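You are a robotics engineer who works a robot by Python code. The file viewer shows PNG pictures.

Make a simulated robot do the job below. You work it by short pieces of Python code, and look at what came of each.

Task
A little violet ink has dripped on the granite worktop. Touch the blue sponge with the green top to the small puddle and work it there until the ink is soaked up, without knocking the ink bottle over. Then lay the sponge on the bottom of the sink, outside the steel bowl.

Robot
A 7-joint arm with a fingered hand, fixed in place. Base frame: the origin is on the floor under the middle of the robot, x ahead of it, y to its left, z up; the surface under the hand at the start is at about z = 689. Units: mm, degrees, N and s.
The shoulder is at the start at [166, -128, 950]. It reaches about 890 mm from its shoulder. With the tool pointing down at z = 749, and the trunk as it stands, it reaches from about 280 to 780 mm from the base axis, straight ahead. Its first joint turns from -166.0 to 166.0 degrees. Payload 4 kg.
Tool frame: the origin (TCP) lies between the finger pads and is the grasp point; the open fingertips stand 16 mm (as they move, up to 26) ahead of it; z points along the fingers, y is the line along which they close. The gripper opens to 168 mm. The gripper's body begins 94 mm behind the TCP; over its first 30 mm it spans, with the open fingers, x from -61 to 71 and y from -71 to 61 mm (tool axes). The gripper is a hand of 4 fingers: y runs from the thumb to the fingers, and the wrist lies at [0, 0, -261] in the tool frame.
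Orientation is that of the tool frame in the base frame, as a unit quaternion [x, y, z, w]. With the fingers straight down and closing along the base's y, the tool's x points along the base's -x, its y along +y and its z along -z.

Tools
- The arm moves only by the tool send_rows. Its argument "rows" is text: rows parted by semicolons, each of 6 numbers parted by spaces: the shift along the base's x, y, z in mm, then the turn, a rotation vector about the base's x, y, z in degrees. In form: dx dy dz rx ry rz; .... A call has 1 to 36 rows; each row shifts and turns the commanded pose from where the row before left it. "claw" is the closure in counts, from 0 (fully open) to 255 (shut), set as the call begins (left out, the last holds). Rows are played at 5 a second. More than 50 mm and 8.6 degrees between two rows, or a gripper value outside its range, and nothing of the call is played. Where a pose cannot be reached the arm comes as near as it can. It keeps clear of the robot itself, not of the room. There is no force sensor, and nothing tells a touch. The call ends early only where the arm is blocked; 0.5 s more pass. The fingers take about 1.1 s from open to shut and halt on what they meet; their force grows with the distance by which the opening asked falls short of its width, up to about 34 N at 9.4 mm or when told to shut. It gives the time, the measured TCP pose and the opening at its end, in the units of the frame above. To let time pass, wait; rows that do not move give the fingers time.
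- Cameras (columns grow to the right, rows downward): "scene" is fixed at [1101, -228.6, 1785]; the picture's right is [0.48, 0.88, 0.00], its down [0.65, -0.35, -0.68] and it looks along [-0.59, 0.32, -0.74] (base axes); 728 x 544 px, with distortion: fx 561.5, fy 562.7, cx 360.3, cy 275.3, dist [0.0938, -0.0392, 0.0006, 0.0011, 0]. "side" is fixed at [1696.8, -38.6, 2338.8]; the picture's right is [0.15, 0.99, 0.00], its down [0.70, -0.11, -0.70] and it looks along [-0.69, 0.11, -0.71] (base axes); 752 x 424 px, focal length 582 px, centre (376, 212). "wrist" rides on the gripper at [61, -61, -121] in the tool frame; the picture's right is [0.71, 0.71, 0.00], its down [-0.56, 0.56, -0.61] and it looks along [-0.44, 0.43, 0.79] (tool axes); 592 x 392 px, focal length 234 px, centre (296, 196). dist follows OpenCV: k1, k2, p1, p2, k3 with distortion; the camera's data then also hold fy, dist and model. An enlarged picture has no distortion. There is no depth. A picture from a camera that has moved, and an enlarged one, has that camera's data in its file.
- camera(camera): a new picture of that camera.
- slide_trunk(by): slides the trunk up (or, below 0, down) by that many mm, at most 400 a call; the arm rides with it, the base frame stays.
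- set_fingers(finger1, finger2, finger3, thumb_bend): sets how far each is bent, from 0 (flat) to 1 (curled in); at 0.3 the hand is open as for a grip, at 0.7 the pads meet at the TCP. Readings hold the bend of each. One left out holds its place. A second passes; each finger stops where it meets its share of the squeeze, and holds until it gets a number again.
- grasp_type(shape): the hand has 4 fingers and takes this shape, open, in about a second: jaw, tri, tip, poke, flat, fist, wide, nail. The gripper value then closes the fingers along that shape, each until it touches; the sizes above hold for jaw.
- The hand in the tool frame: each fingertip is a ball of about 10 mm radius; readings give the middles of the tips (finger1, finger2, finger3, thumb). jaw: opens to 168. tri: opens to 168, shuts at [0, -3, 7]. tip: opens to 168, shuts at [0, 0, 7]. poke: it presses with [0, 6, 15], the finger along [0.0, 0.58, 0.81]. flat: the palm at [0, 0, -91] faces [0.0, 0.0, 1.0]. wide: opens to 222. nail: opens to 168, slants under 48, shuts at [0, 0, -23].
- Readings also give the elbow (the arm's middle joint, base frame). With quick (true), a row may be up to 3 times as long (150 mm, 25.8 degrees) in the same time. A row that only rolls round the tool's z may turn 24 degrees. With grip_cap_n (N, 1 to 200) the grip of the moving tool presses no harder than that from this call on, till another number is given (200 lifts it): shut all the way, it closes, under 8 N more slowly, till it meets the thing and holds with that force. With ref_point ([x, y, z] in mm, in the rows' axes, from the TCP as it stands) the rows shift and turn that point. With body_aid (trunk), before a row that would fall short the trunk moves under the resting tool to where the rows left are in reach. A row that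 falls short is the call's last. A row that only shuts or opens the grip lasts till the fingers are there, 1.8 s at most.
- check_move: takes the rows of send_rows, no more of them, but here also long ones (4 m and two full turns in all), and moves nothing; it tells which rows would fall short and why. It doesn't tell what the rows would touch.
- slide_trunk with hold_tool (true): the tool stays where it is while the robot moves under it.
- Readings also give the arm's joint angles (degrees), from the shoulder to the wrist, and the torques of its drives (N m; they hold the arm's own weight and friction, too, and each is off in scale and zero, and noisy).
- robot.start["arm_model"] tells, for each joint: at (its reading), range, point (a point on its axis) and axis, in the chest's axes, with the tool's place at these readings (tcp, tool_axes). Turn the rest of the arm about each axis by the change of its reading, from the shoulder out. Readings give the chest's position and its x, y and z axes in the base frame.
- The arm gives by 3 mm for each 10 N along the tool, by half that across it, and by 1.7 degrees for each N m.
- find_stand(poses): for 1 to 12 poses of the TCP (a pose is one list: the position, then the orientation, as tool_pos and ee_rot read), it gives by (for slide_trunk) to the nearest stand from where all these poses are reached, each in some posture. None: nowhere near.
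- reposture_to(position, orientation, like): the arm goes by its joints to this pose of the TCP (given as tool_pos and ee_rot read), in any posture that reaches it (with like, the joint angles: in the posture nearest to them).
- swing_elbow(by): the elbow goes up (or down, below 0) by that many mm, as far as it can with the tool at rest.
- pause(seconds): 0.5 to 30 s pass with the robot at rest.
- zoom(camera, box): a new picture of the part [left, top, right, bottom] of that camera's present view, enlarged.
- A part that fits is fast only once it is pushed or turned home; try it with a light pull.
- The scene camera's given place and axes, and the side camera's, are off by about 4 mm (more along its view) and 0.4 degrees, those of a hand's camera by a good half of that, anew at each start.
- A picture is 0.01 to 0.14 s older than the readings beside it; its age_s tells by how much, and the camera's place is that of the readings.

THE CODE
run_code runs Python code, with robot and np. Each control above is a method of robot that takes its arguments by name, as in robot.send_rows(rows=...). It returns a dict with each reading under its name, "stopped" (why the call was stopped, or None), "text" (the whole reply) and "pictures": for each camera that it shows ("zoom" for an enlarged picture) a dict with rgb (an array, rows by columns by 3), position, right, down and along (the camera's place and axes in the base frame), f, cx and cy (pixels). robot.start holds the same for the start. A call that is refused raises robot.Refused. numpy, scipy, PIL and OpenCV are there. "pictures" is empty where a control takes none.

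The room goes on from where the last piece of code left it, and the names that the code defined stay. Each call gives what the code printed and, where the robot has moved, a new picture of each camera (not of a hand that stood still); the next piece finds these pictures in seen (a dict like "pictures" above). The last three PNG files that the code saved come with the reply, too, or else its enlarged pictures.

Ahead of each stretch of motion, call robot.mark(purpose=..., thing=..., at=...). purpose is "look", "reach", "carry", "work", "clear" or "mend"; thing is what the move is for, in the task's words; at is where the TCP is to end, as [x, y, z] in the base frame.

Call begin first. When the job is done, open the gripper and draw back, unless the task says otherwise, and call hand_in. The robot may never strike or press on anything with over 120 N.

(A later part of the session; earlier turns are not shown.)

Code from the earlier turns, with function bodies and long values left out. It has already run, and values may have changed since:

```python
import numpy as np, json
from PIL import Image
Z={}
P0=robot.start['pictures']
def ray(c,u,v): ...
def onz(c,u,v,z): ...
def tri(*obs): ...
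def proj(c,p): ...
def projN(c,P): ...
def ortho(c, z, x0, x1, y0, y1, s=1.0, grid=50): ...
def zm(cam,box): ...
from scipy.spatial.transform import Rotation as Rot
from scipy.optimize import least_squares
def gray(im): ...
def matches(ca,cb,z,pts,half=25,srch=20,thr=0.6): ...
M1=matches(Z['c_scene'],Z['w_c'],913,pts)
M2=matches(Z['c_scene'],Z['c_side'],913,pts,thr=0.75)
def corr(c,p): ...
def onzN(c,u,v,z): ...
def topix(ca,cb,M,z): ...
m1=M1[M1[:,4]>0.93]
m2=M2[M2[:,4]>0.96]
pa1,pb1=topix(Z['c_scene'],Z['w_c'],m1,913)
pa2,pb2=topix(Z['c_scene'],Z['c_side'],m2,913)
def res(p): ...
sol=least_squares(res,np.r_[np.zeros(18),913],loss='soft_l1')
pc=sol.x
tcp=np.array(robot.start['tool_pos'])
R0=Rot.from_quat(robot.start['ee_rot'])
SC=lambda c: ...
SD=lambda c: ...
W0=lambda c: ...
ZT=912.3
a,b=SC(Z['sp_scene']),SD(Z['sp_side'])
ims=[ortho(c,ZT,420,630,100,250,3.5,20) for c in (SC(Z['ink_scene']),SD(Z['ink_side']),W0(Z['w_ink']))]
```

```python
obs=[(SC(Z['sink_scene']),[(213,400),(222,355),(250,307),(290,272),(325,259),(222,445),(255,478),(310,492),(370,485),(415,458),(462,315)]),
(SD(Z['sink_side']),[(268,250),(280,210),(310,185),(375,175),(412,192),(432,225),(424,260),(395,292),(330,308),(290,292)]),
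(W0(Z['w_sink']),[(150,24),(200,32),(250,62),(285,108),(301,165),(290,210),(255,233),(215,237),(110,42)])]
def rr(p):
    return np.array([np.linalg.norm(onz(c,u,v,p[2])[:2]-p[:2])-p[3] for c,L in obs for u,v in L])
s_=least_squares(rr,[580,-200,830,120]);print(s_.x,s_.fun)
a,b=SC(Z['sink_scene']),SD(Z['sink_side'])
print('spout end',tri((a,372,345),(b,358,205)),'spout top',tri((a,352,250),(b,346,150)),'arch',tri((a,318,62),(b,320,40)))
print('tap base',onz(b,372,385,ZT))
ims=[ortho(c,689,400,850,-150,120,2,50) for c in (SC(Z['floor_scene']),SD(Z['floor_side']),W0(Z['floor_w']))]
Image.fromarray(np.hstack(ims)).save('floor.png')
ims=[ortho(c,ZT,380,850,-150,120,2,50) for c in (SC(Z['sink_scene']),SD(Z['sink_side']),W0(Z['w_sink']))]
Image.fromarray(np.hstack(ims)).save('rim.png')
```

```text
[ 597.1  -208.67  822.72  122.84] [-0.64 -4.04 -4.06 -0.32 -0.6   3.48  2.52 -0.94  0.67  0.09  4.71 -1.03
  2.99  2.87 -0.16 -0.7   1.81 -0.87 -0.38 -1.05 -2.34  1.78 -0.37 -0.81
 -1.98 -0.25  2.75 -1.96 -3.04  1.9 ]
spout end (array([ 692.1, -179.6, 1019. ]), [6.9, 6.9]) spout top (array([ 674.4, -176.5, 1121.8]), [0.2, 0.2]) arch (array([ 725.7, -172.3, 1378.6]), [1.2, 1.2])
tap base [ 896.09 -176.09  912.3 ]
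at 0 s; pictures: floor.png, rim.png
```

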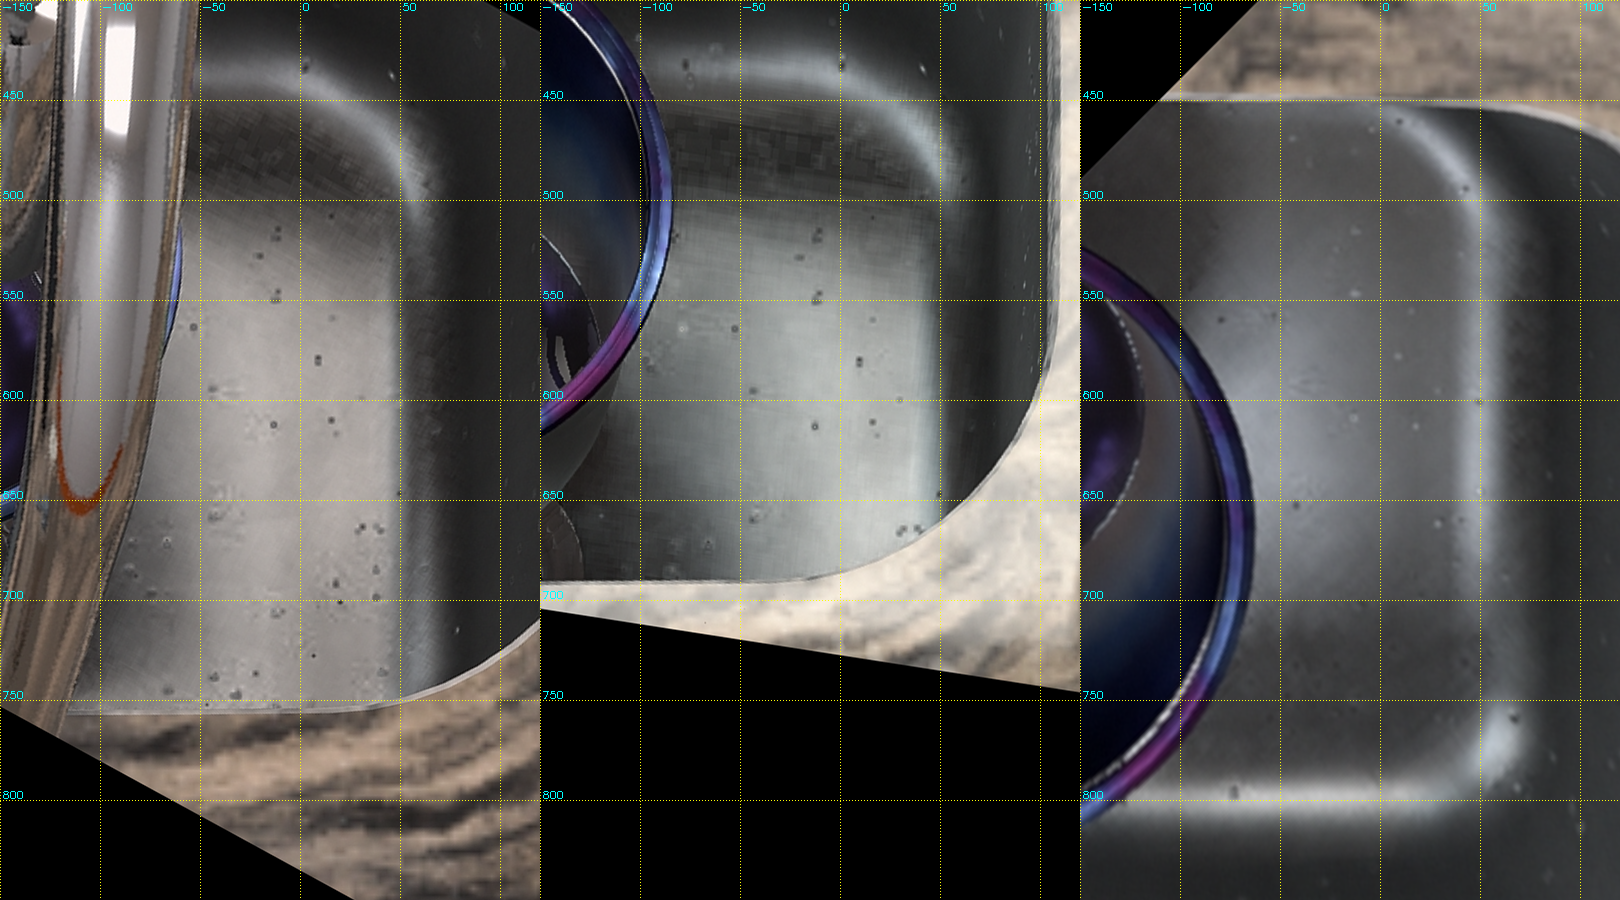

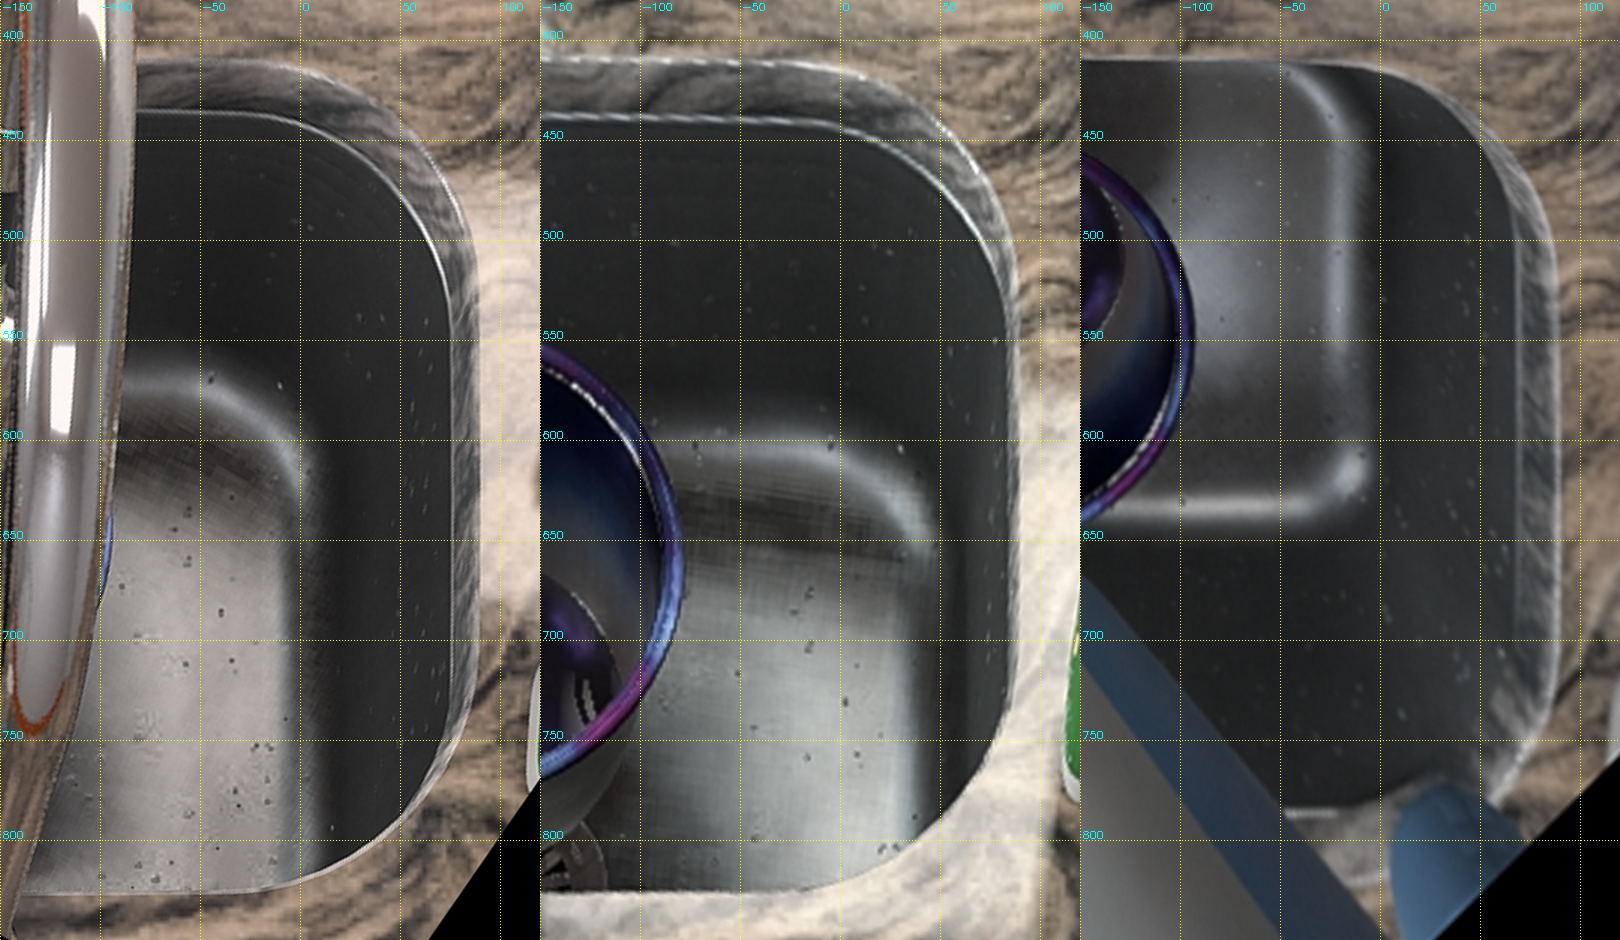

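```python
def rows_txt(R): return '; '.join(' '.join(f'{v:.2f}' for v in r) for r in R)
def chk(wps,cur):
    R=[];p=np.array(cur,float)
    for w in wps:
        w=np.array(w,float);d=w-p;R.append([*d[:3],0,0,d[3]]);p=w
    return robot.check_move(rows=rows_txt(R))['text']
print(chk([(420,639,1030,13.4),(420,639,945,13.4),(420,620,1000,13.4),(470,200,990,13.4),(477,181,943,13.4),(477,181,1010,13.4),(520,-10,1010,13.4),(520,-10,720,13.4)],(400,-83.2,1189,0)))
zm('scene',[95,10,305,200]);zm('side',[235,70,375,215]);
```

```text
would fall short: row 1, 2, 3, 4 (row 1: joint 6 at its end (1 is at the shoulder); short by 107.0 mm and 2.0 degrees; another posture of the arm reaches the last pose; with body_aid the robot looks for a place from which the rows are in reach)
fingertips at the last pose, as now bent (base frame): [[430.0, -32.0, 712.0], [499.0, 80.0, 712.0], [611.0, 11.0, 712.0], [542.0, -101.0, 712.0]]
at 0 s; pictures: scene, wrist, side, 019_zoom.png, 020_zoom.png
```

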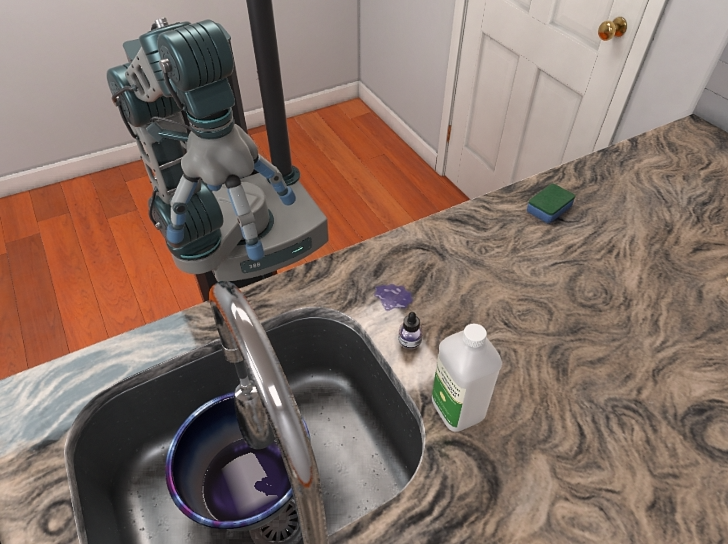

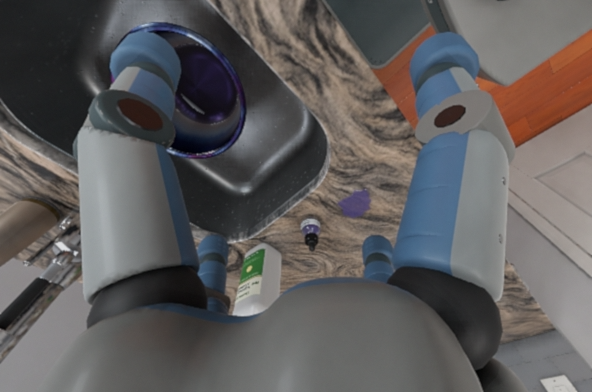

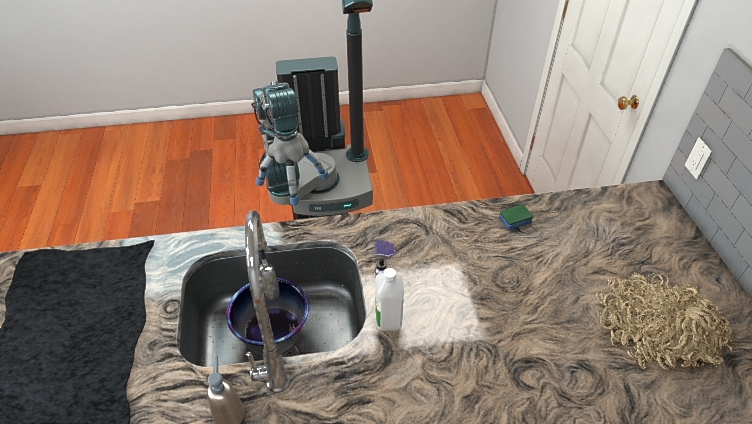

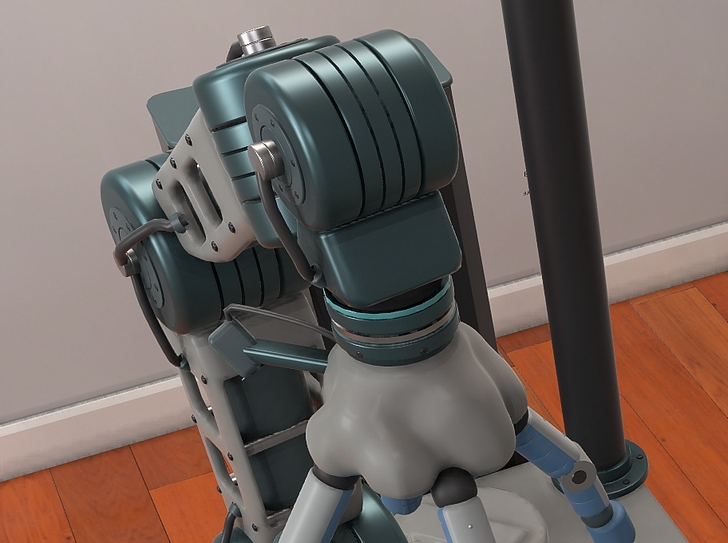

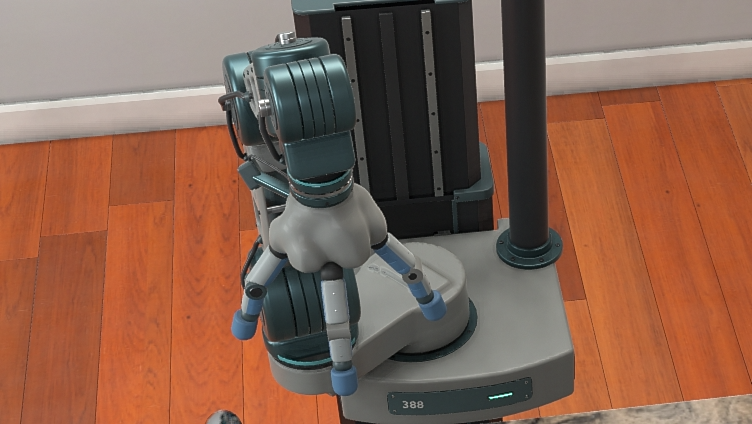

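```python
AM=robot.start['arm_model']
Rdown=Rot.from_quat([0,1,0,0])
def ori(yaw,tilt=0,az=60.6):
    # fingers lean toward azimuth az by tilt degrees
    ax=np.array([np.sin(np.radians(az)),-np.cos(np.radians(az)),0])
    return Rot.from_rotvec(ax*np.radians(tilt))*Rot.from_euler('z',yaw,degrees=True)*Rdown
print(ori(13.4,8).apply([0,0,1]))
def reach(p,R,tz=76):
    w=np.array(p)-R.apply([0,0,261.]);h=np.hypot(w[0]-60,w[1]+1)-166
    return np.hypot(h,w[2]-1029.3-tz)
for t in (3,5,6,7,8,10):
    p=[420,639,947];R=ori(13.4,t)
    try: r=robot.find_stand(poses=[p+list(R.as_quat())])['text']
    except Exception as e: r=str(e)
    print(t,round(reach(p,R),1),r)
```

```text
[ 0.07  0.12 -0.99]
3 564.0 by: None
5 555.0 by: None
6 550.4 by: None
7 545.9 by: None
8 541.3 by: None
10 532.2 by: None
at 0 s; pictures: scene, wrist, side
```

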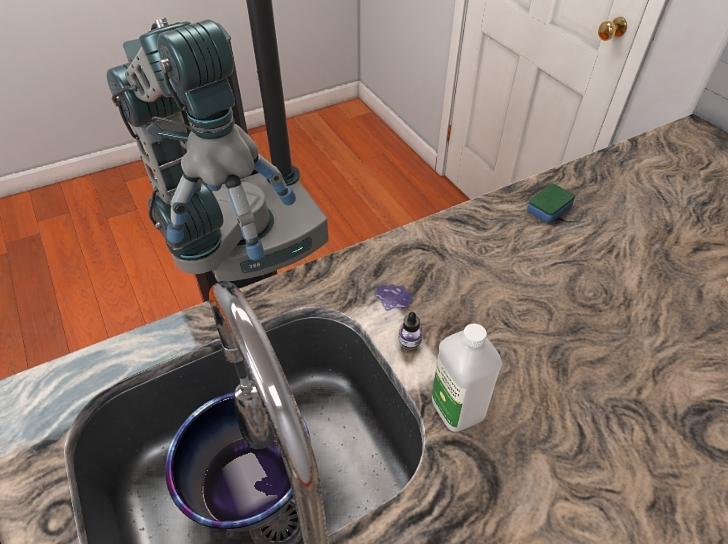

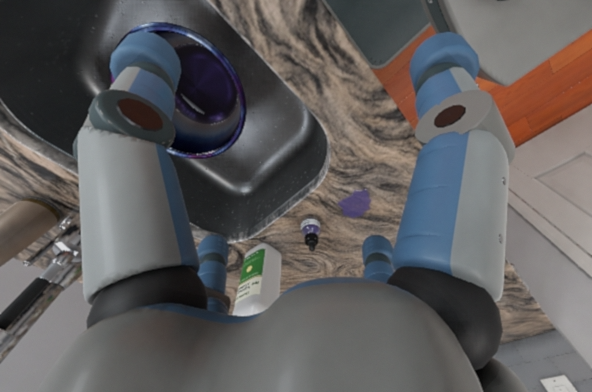

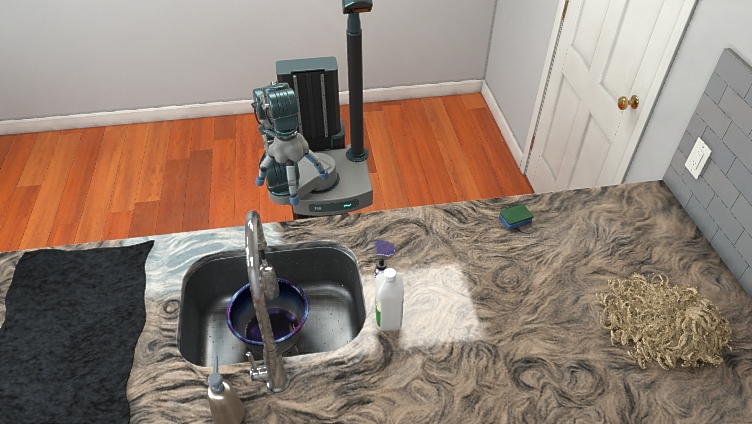

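```python
def fs(p,R):
    try: return robot.find_stand(poses=[list(map(float,p))+list(map(float,R.as_quat()))])['text']
    except Exception as e: return str(e)
for t in (12,14,16,20,25,30,40):
    p=[420,639,947];R=ori(13.4,t)
    print(t,round(reach(p,R),1),fs(p,R))
for r in (660,680,700,710,720):
    for az in (0,60.6):
        p=[60+r*np.cos(np.radians(az)),r*np.sin(np.radians(az)),947];R=ori(13.4,0)
        print(r,az,round(reach(p,R),1),fs(p,R))
```

```text
12 523.1 by: None
14 514.0 by: None
16 504.9 by: None
20 486.9 by: None
25 464.6 by: None
30 443.0 by: None
40 402.7 by: None
660 0 504.6 by: None
660 60.6 505.4 by: None
680 0 524.2 by: None
680 60.6 525.0 by: None
700 0 543.8 by: None
700 60.6 544.6 by: None
710 0 553.6 by: None
710 60.6 554.5 by: None
720 0 563.4 by: None
720 60.6 564.3 by: None
at 0 s; pictures: scene, wrist, side
```

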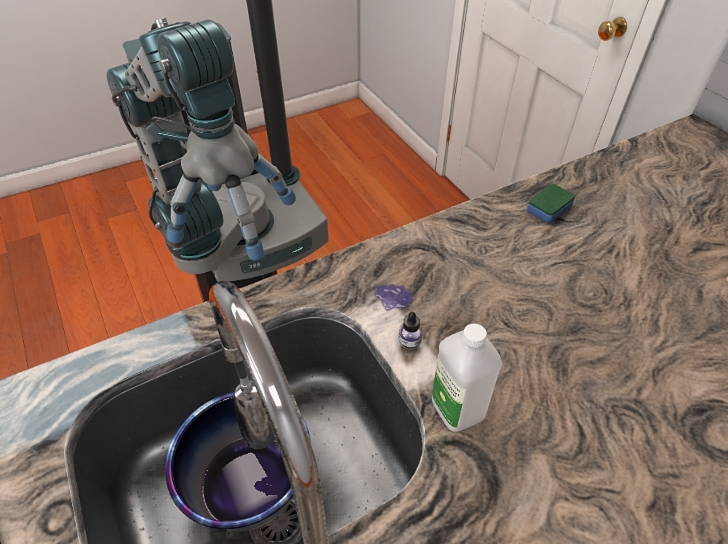

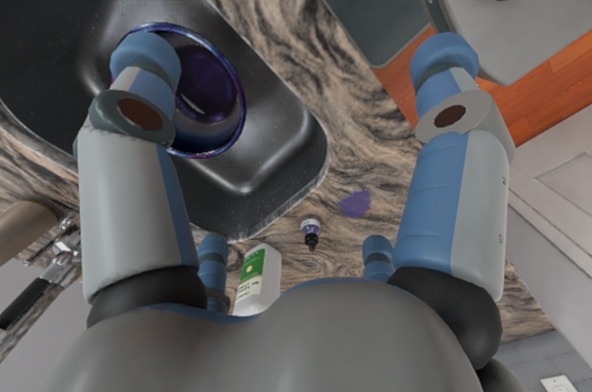

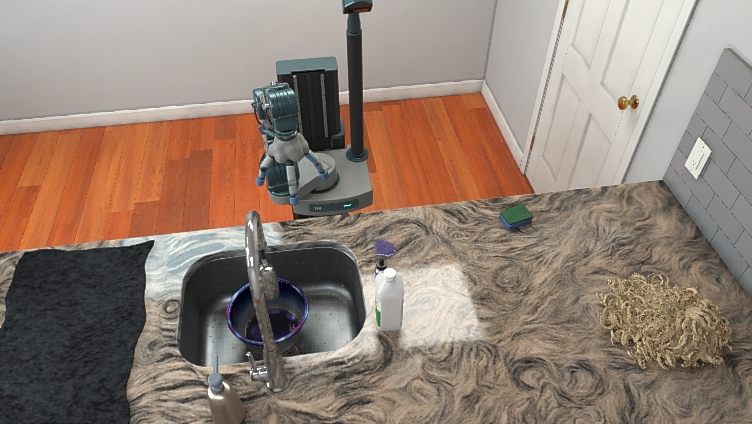

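```python
print(robot.find_stand(poses=[[400.0, -83.2, 1189.0,0.001,1,0,0]]).keys())
for p in ([400,-83.2,1189],[477,181,947],[520,-10,720],[600,0,800],[700,0,750],[420,500,947]):
    print(p,fs(p,ori(0)))
def chk2(poses,p0=None,R0=None,**kw):
    p=np.array(p0 if p0 is not None else cur['tool_pos'],float);R=R0 if R0 is not None else Rot.from_quat(cur['ee_rot']);rows=[]
    for q,S in poses:
        rows.append([*(np.array(q)-p),*(S*R.inv()).as_rotvec(degrees=True)]);p=np.array(q,float);R=S
    return robot.check_move(rows=rows_txt(rows),**kw)['text']
cur=robot.start
for t in (8,12,16,20,25):
    R=ori(13.4,t);p=[420,639,947]
    print(t,reach(p,R,0),chk2([([440,150,1050],ori(6,t/2)),([410,560,990],R),(p,R)]).split('\n')[0])
```

```text
dict_keys(['stopped', 'text', 'by', 'pictures'])
[400, -83.2, 1189] by: 0.0
[477, 181, 947] by: 0.0
[520, -10, 720] by: 0.0
[600, 0, 800] by: 0.0
[700, 0, 750] by: 0.0
[420, 500, 947] by: None
8 560.3866176916735 would fall short: row 3 (row 3: the arm can't take that pose from this posture; short by 13.0 mm and 0.0 degrees; the last pose is in reach with the trunk moved by 50.0 mm; with body_aid the robot looks for a place from which the rows are in reach)
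12 542.3673128326101 every row is in reach
16 524.2105079784063 every row is in reach
20 505.99463702683937 every row is in reach
25 483.27535536869874 every row is in reach
at 0 s; pictures: scene, wrist, side
```

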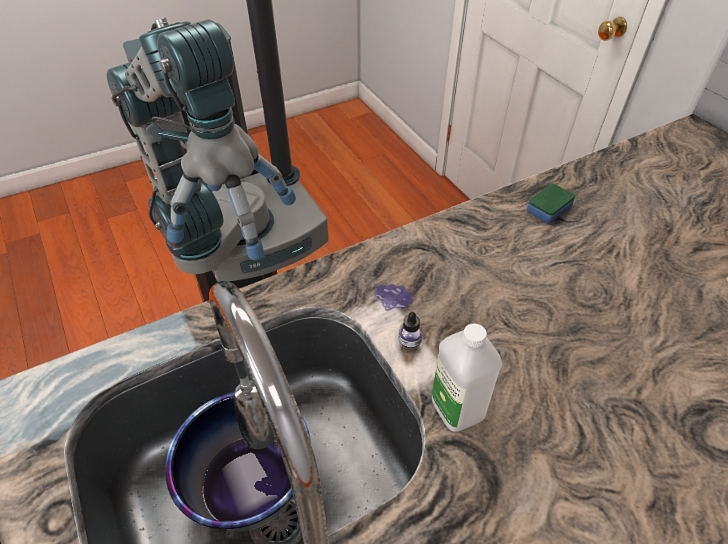

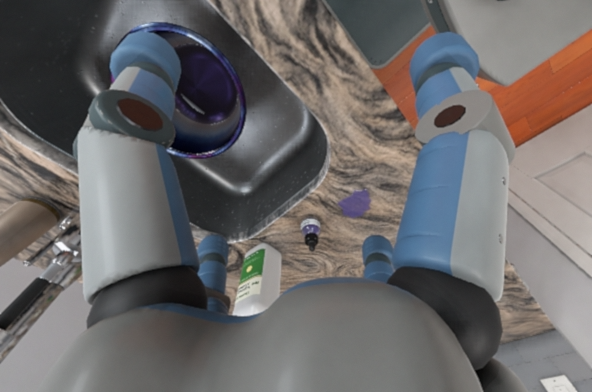

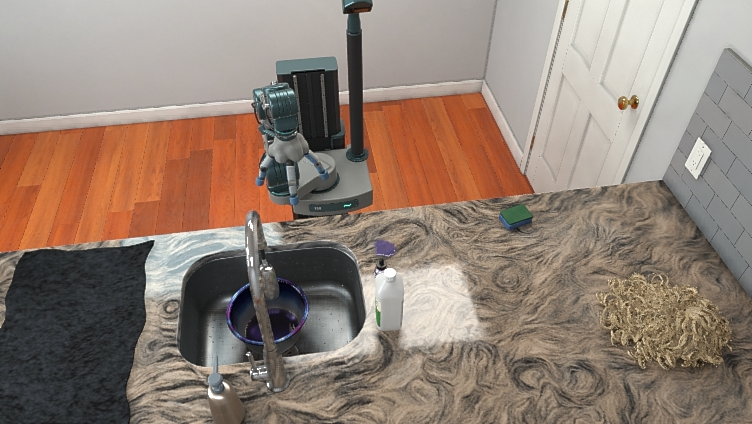

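```python
from scipy.interpolate import CubicSpline, PchipInterpolator
from scipy.spatial.transform import Slerp
def path(poses,vmax=45,ramp=3,ramp_end=None,p0=None,R0=None):
    p0=np.array(p0 if p0 is not None else cmd[0],float);R0=R0 if R0 is not None else cmd[1]
    P=np.array([p0]+[np.array(q,float) for q,_ in poses]);RS=Rot.concatenate([R0]+[S for _,S in poses])
    d=np.r_[0,np.cumsum(np.maximum(np.linalg.norm(np.diff(P,axis=0),axis=1),1e-3))]
    cs=PchipInterpolator(d,P);rv=PchipInterpolator(d,(RS*R0.inv()).as_rotvec())
    uu=np.linspace(0,d[-1],2000);ss=np.r_[0,np.cumsum(np.linalg.norm(np.diff(cs(uu),axis=0),axis=1))];L=ss[-1]
    re=ramp_end or ramp
    for n in range(2,80):
        i=np.arange(n)+0.5
        w=np.sin(np.pi/2*np.minimum(1,i/ramp))*np.sin(np.pi/2*np.minimum(1,(n-i)/re))
        if L*w.max()/w.sum()<=vmax: break
    u=np.interp(np.cumsum(w)/w.sum()*L,ss,uu)
    return [(cs(x),Rot.from_rotvec(rv(x))*R0) for x in u]
def torows(seq,p0=None,R0=None):
    p=np.array(p0 if p0 is not None else cmd[0],float);R=R0 if R0 is not None else cmd[1];rows=[]
    for q,S in seq:
        rows.append([*(np.array(q)-p),*(S*R.inv()).as_rotvec(degrees=True)]);p=np.array(q,float);R=S
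    return rows
def show(r):
    print({k:r[k] for k in ('stopped','t','tool_pos','ee_rot','opening','bend','fingertips','joint angles','joint torques','elbow','trunk travel left (down, up)') if k in r})
def go(seq,**kw):
    global cur,cmd
    r=robot.send_rows(rows=rows_txt(torows(seq)),**kw);cur=r;cmd=(np.array(seq[-1][0],float),seq[-1][1]);show(r)
    print('pos err',np.array(r['tool_pos'])-cmd[0],'rot err',(Rot.from_quat(r['ee_rot'])*cmd[1].inv()).as_rotvec(degrees=True))
    return r
robot.mark(purpose='reach',thing='blue sponge with the green top',at=[418,635,948])
cur=robot.slide_trunk(by=74,hold_tool=True);print(cur['text'])
cmd=(np.array(cur['tool_pos']),Rot.from_quat(cur['ee_rot']))
Rg=ori(13.4,7)
hover=(np.array([412.,624,1000]),ori(13.4,8.5))
seq=path([([425,250,1095],ori(6,4)),([410,540,1025],ori(12,8)),hover],vmax=48,ramp=3,ramp_end=4)
print(len(seq),reach(*hover,74),reach([417,634,948],Rg,74))
print(robot.check_move(rows=rows_txt(torows(seq+[(np.array([417.,634,948]),Rg)])))['text'])
```

```text
t: 1.5
tool_pos: [400.2, -83.3, 1188.5]
ee_rot: [0.001, 1.0, 0.0, 0.0]
opening: 167.9
shape: jaw
bend: [0.3, 0.3, 0.3, 0.3]
fingertips: [[92.7, -0.1, 6.8], [-0.1, 92.8, 6.8], [-93.1, 0.5, 7.6], [0.3, -92.6, 7.5]]
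joint angles: [54.8, -66.7, -13.4, 93.9, -0.2, 99.6, -77.9]
joint torques: [0.39, 0.16, -5.09, -5.99, 0.04, -0.02, -0.02]
elbow: [130.9, -139.3, 1366.7]
trunk travel left (down, up): [-588.0, 2.0]
chest position: [0.3, 0.6, 1101.3]
chest axes: [[1.0, 0.0, 0.0001], [0.0, 1.0, 0.0001], [-0.0001, -0.0001, 1.0]]
18 535.5967040156403 540.7136623288322
every row is in reach
fingertips at the last pose, as now bent (base frame): [[327.0, 613.0, 933.0], [396.0, 724.0, 949.0], [508.0, 655.0, 948.0], [440.0, 544.0, 932.0]]
at 2 s; pictures: scene, wrist, side
```

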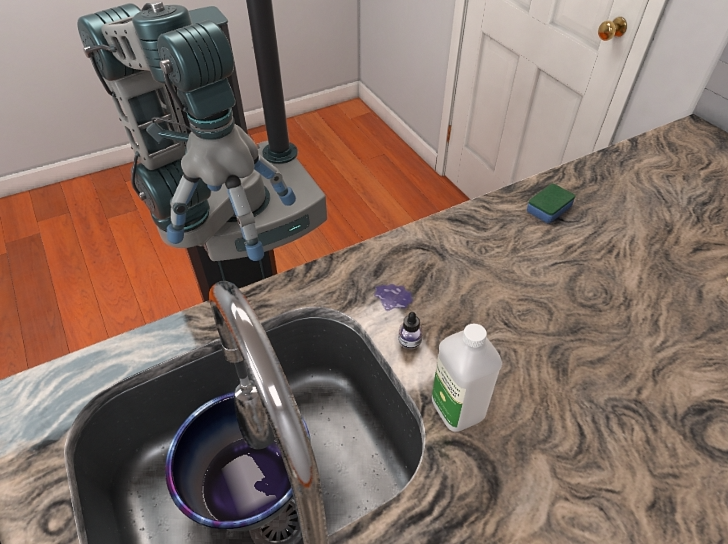

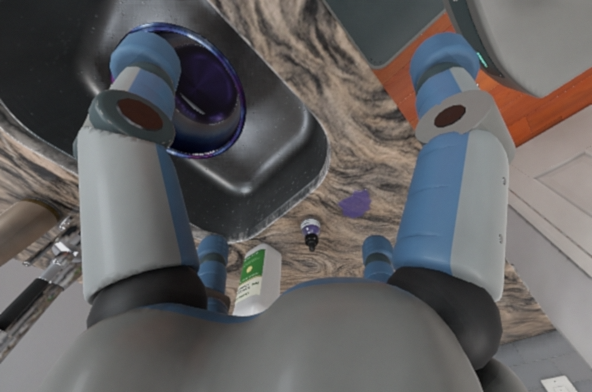

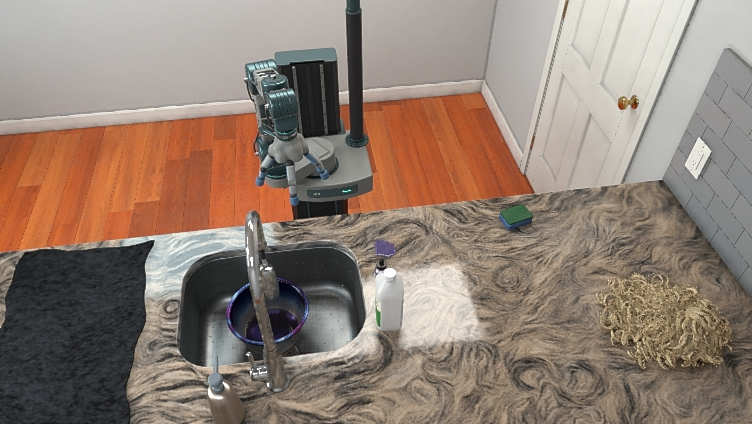

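```python
r=go(seq,claw=55)
Z['w_sp']=zm('wrist',[176,90,416,300])
Z['sp_scene2']=zm('scene',[480,110,630,240])
```

```text
{'stopped': None, 't': 6.2, 'tool_pos': [411.8, 621.0, 999.2], 'ee_rot': [-0.116, 0.991, 0.058, 0.045], 'opening': 131.4, 'bend': [0.39, 0.39, 0.39, 0.39], 'fingertips': [[74.4, -0.2, 6.6], [-0.2, 75.3, 7.1], [-75.1, -0.2, 7.1], [-1.2, -74.8, 7.0]], 'joint angles': [-45.1, -23.0, 56.6, 29.0, 18.7, 85.9, -53.9], 'joint torques': [0.68, 0.29, -18.29, -6.36, 0.06, -0.29, 0.0], 'elbow': [266.1, 337.6, 1200.5], 'trunk travel left (down, up)': [-588.0, 2.0]}
pos err [-0.2 -3.  -0.8] rot err [-0.2  -0.17 -0.07]
at 6 s; pictures: scene, wrist, side, 064_zoom.png, 065_zoom.png
```

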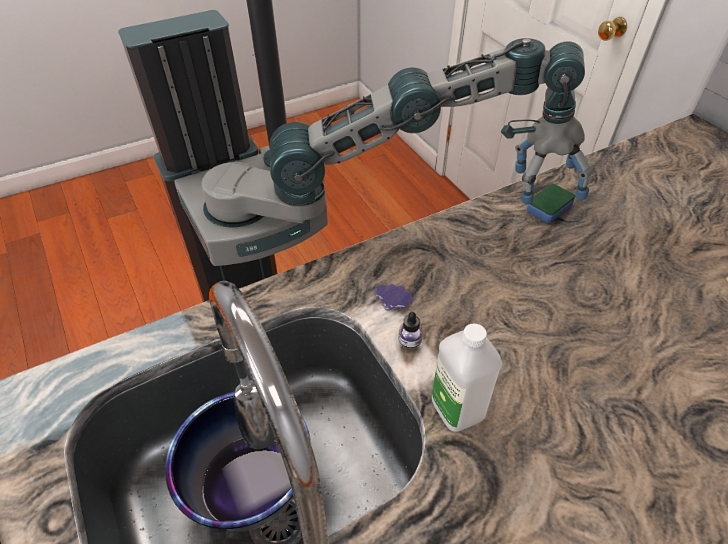

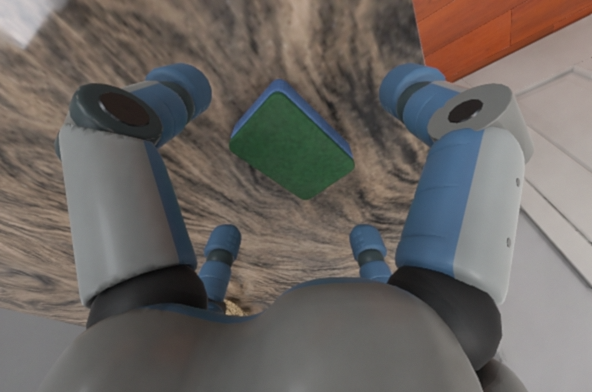

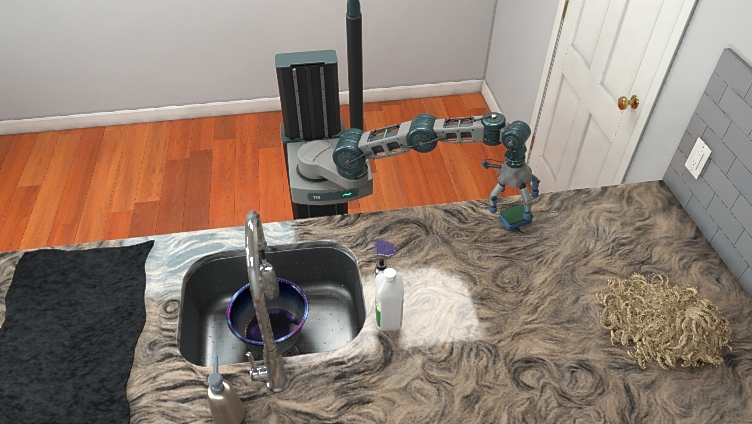

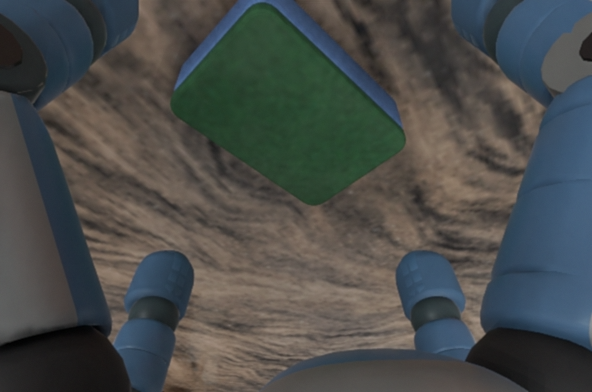

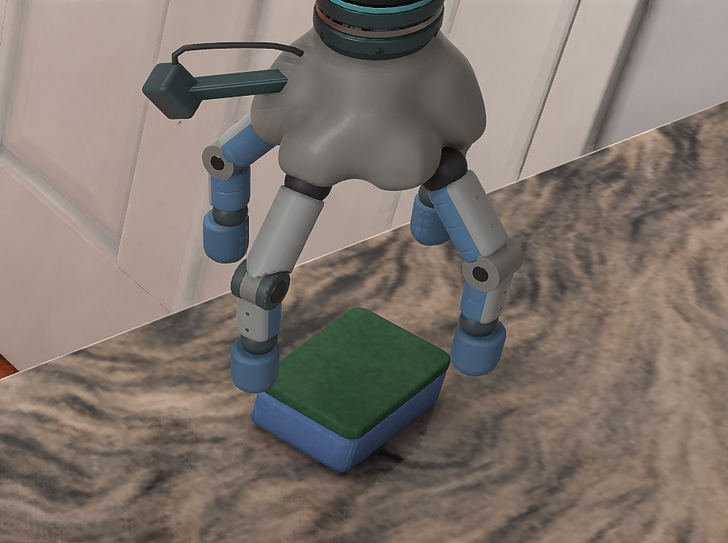

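```python
Z['w_sp2']=zm('wrist',[190,0,440,200])
Z['c_scene2']=zm('scene',[440,170,680,350])
Rs=Rot.from_quat(robot.start['ee_rot'])
def wcorr(c,R,p):  # p given in the start's base axes, rides with the tool
    D=R*Rs.inv(); return corr(c,np.r_[D.apply(p[:3]),D.apply(p[3:6])])
R1=Rot.from_quat(cur['ee_rot'])
pts=[(x,y) for x in range(340,640,20) for y in range(480,800,20)]
M3=matches(Z['c_scene2'],Z['w_sp2'],912,pts,half=18,srch=14,thr=0.9)
print(len(M3));print(np.c_[M3[:,:2],M3[:,2:4]-M3[:,:2],M3[:,4]][::3])
pa3,pb3=topix(Z['c_scene2'],Z['w_sp2'],M3,912)
def res2(p):
    z=p[18];sc=corr(Z['c_scene2'],p[:6]);w=wcorr(Z['w_sp2'],R1,p[12:18]);w=corr(w,p[19:25])
    r3=(onzN(sc,*pa3,z)-onzN(w,*pb3,z))[:,:2].ravel()/0.4
    return np.r_[res(p[:19]),r3,p[19:22]/0.8,p[22:25]/0.15]
sol=least_squares(res2,np.r_[pc,np.zeros(6)],loss='soft_l1')
print(sol.x, np.sqrt(np.diag(np.linalg.inv(sol.jac.T@sol.jac)))[18], np.std(sol.fun))
pc=sol.x;ZT=pc[18]
w=corr(wcorr(Z['w_sp2'],R1,pc[12:18]),pc[19:25])
ims=[ortho(c,z,360,480,570,710,4,20) for z in (ZT,ZT+31) for c in (w,SC(Z['sp_scene']),SD(Z['sp_side']))]
Image.fromarray(np.vstack([np.hstack(ims[:3]),np.hstack(ims[3:])])).save('sp.png')
```

```text
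5
[[360.   740.     1.16  -1.19   0.94]
 [520.   620.     5.44  -4.03   0.97]]
[  2.14  -0.91   4.73  -0.3    0.18   0.    -4.01  -0.68  -0.66   0.11
  -0.    -0.04  -0.18   0.41  -0.56   0.01   0.24  -0.01 914.38  -0.17
  -0.08  -1.31  -0.07   0.05   0.01] 2.188702081703926 0.3597660824826682
at 6 s; pictures: sp.png
```

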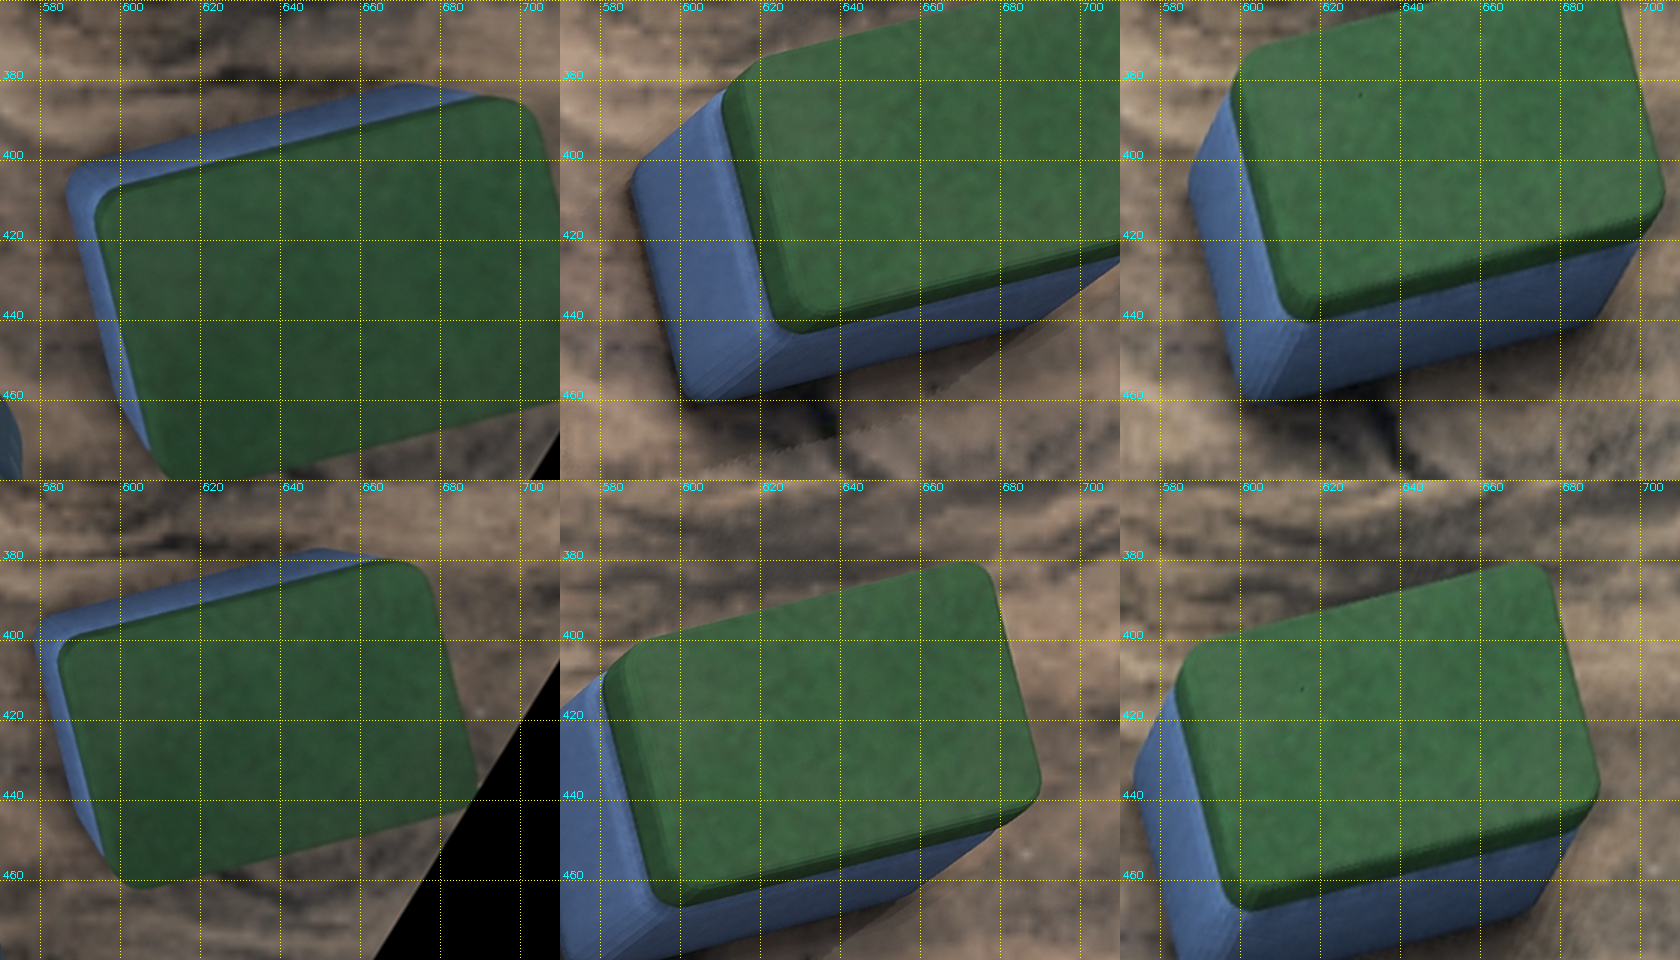

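```python
pg=np.array([419.3,635.3,940.8]);Rg=ori(13.5,7)
seq=path([([417.5,632,965],ori(13.5,7.4)),(pg,Rg)],vmax=18,ramp=1.5,ramp_end=2.5)
c=robot.check_move(rows=rows_txt(torows(seq)))['text'];print(len(seq),c)
if c.startswith('every'):
    robot.mark(purpose='reach',thing='blue sponge with the green top',at=pg.tolist())
    r=go(seq)
    e=np.array(r['tool_pos'])-pg
    if r['stopped'] is None and abs(e[2])<2 and np.linalg.norm(e)<6:
        r=go([cmd],claw=255,grip_cap_n=14)
    zm('scene',[490,140,610,235]);zm('side',[470,170,565,240]);
```

```text
5 every row is in reach
fingertips at the last pose, as now bent (base frame): [[347.0, 618.0, 927.0], [402.0, 708.0, 940.0], [493.0, 653.0, 940.0], [438.0, 563.0, 927.0]]
{'stopped': None, 't': 7.6, 'tool_pos': [420.6, 633.9, 939.9], 'ee_rot': [-0.118, 0.991, 0.047, 0.038], 'opening': 131.4, 'bend': [0.39, 0.39, 0.39, 0.39], 'fingertips': [[74.4, -0.2, 6.6], [-0.2, 75.3, 7.1], [-75.1, -0.2, 7.1], [-1.2, -74.8, 7.0]], 'joint angles': [-45.5, -21.4, 67.9, 19.7, 13.3, 85.5, -50.0], 'joint torques': [0.51, 0.59, -19.18, -6.21, 0.07, -0.24, 0.06], 'elbow': [278.0, 357.5, 1151.8], 'trunk travel left (down, up)': [-570.0, 20.0]}
pos err [ 1.3 -1.4 -0.9] rot err [-0.24 -0.26  0.06]
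{'stopped': None, 't': 9.7, 'tool_pos': [420.8, 633.8, 940.3], 'ee_rot': [-0.118, 0.991, 0.047, 0.037], 'opening': 79.8, 'bend': [0.51, 0.49, 0.51, 0.51], 'fingertips': [[47.5, -0.3, 6.0], [-0.8, 54.1, 6.7], [-47.6, -0.1, 7.4], [0.2, -49.1, 7.3]], 'joint angles': [-45.4, -21.6, 67.9, 19.6, 13.3, 85.5, -49.9], 'joint torques': [0.37, 0.57, -18.97, -6.75, -0.03, -0.15, 0.02], 'elbow': [278.0, 357.5, 1151.8], 'trunk travel left (down, up)': [-570.0, 20.0]}
pos err [ 1.5 -1.5 -0.5] rot err [-0.25 -0.15  0.07]
at 10 s; pictures: scene, wrist, side, 072_zoom.png, 073_zoom.png
```

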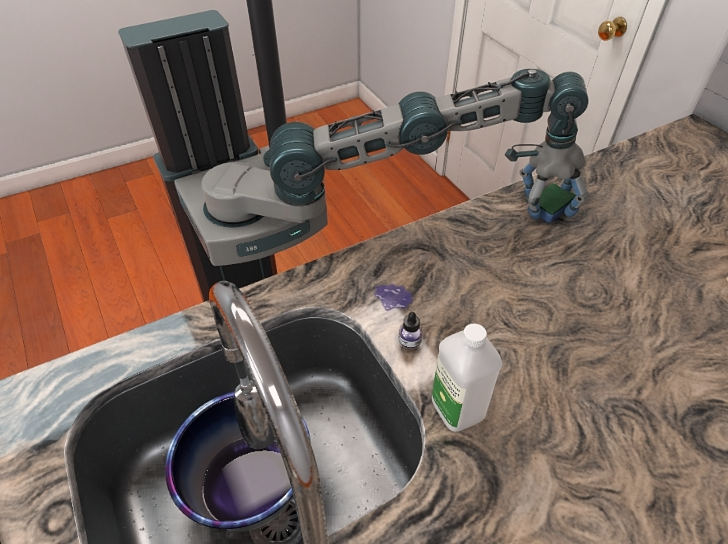

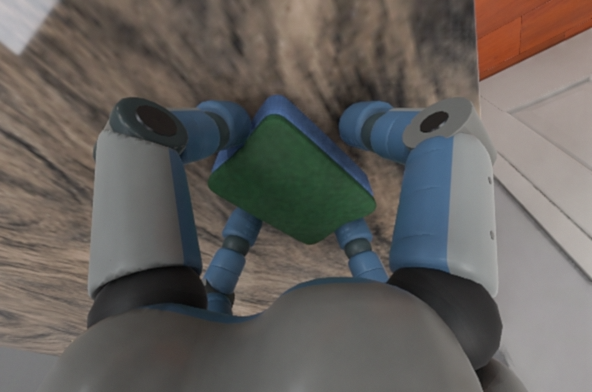

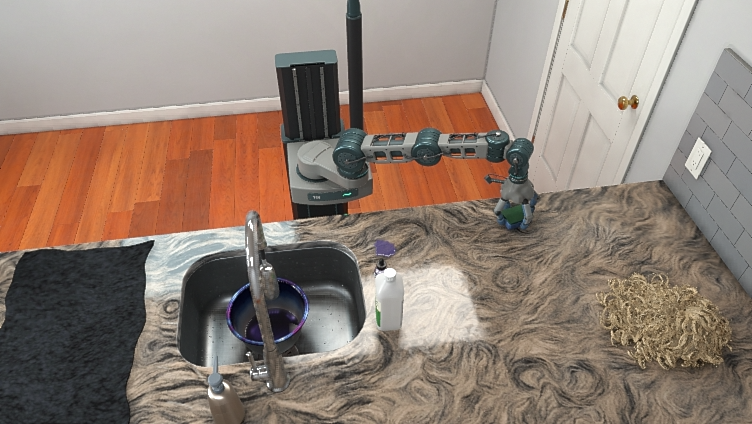

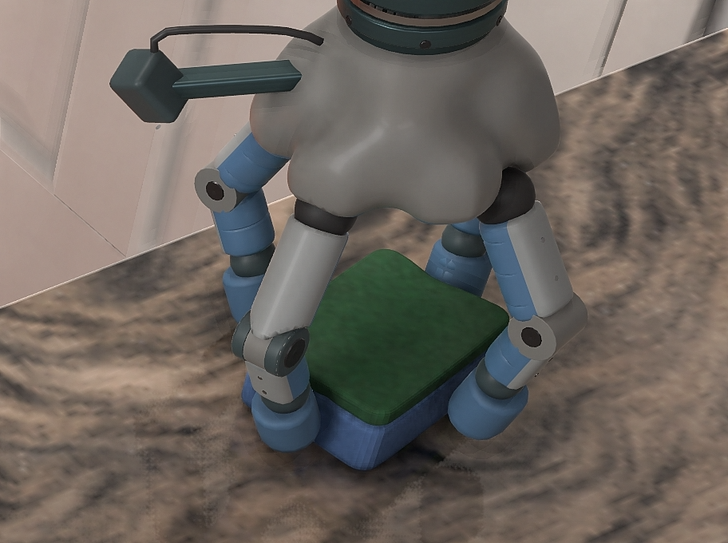

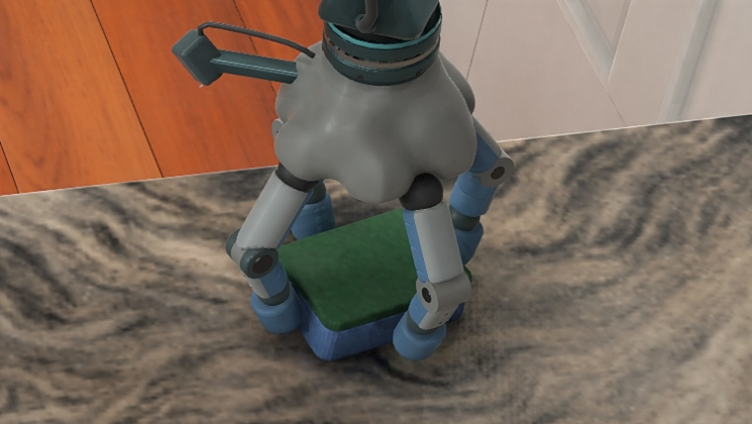

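```python
r=robot.set_fingers(finger1=0.56,finger3=0.56);cur=r;show(r)
Z['g_w']=zm('wrist',[176,80,416,270]);Z['g_sc']=zm('scene',[490,140,610,235]);Z['g_sd']=zm('side',[470,170,565,240]);
```

```text
{'stopped': None, 't': 10.7, 'tool_pos': [420.9, 633.8, 940.3], 'ee_rot': [-0.118, 0.991, 0.047, 0.037], 'opening': 46.3, 'bend': [0.55, 0.49, 0.55, 0.53], 'fingertips': [[39.9, 0.2, 7.6], [-0.8, 54.1, 6.7], [-41.2, -0.1, 6.9], [-0.2, -46.6, 7.4]], 'joint angles': [-45.4, -21.6, 67.9, 19.6, 13.3, 85.5, -49.9], 'joint torques': [-0.04, 0.48, -19.06, -6.4, -0.02, -0.2, 0.02], 'elbow': [278.0, 357.5, 1151.8], 'trunk travel left (down, up)': [-570.0, 20.0]}
at 11 s; pictures: scene, wrist, side, 076_zoom.png, 077_zoom.png, 078_zoom.png
```

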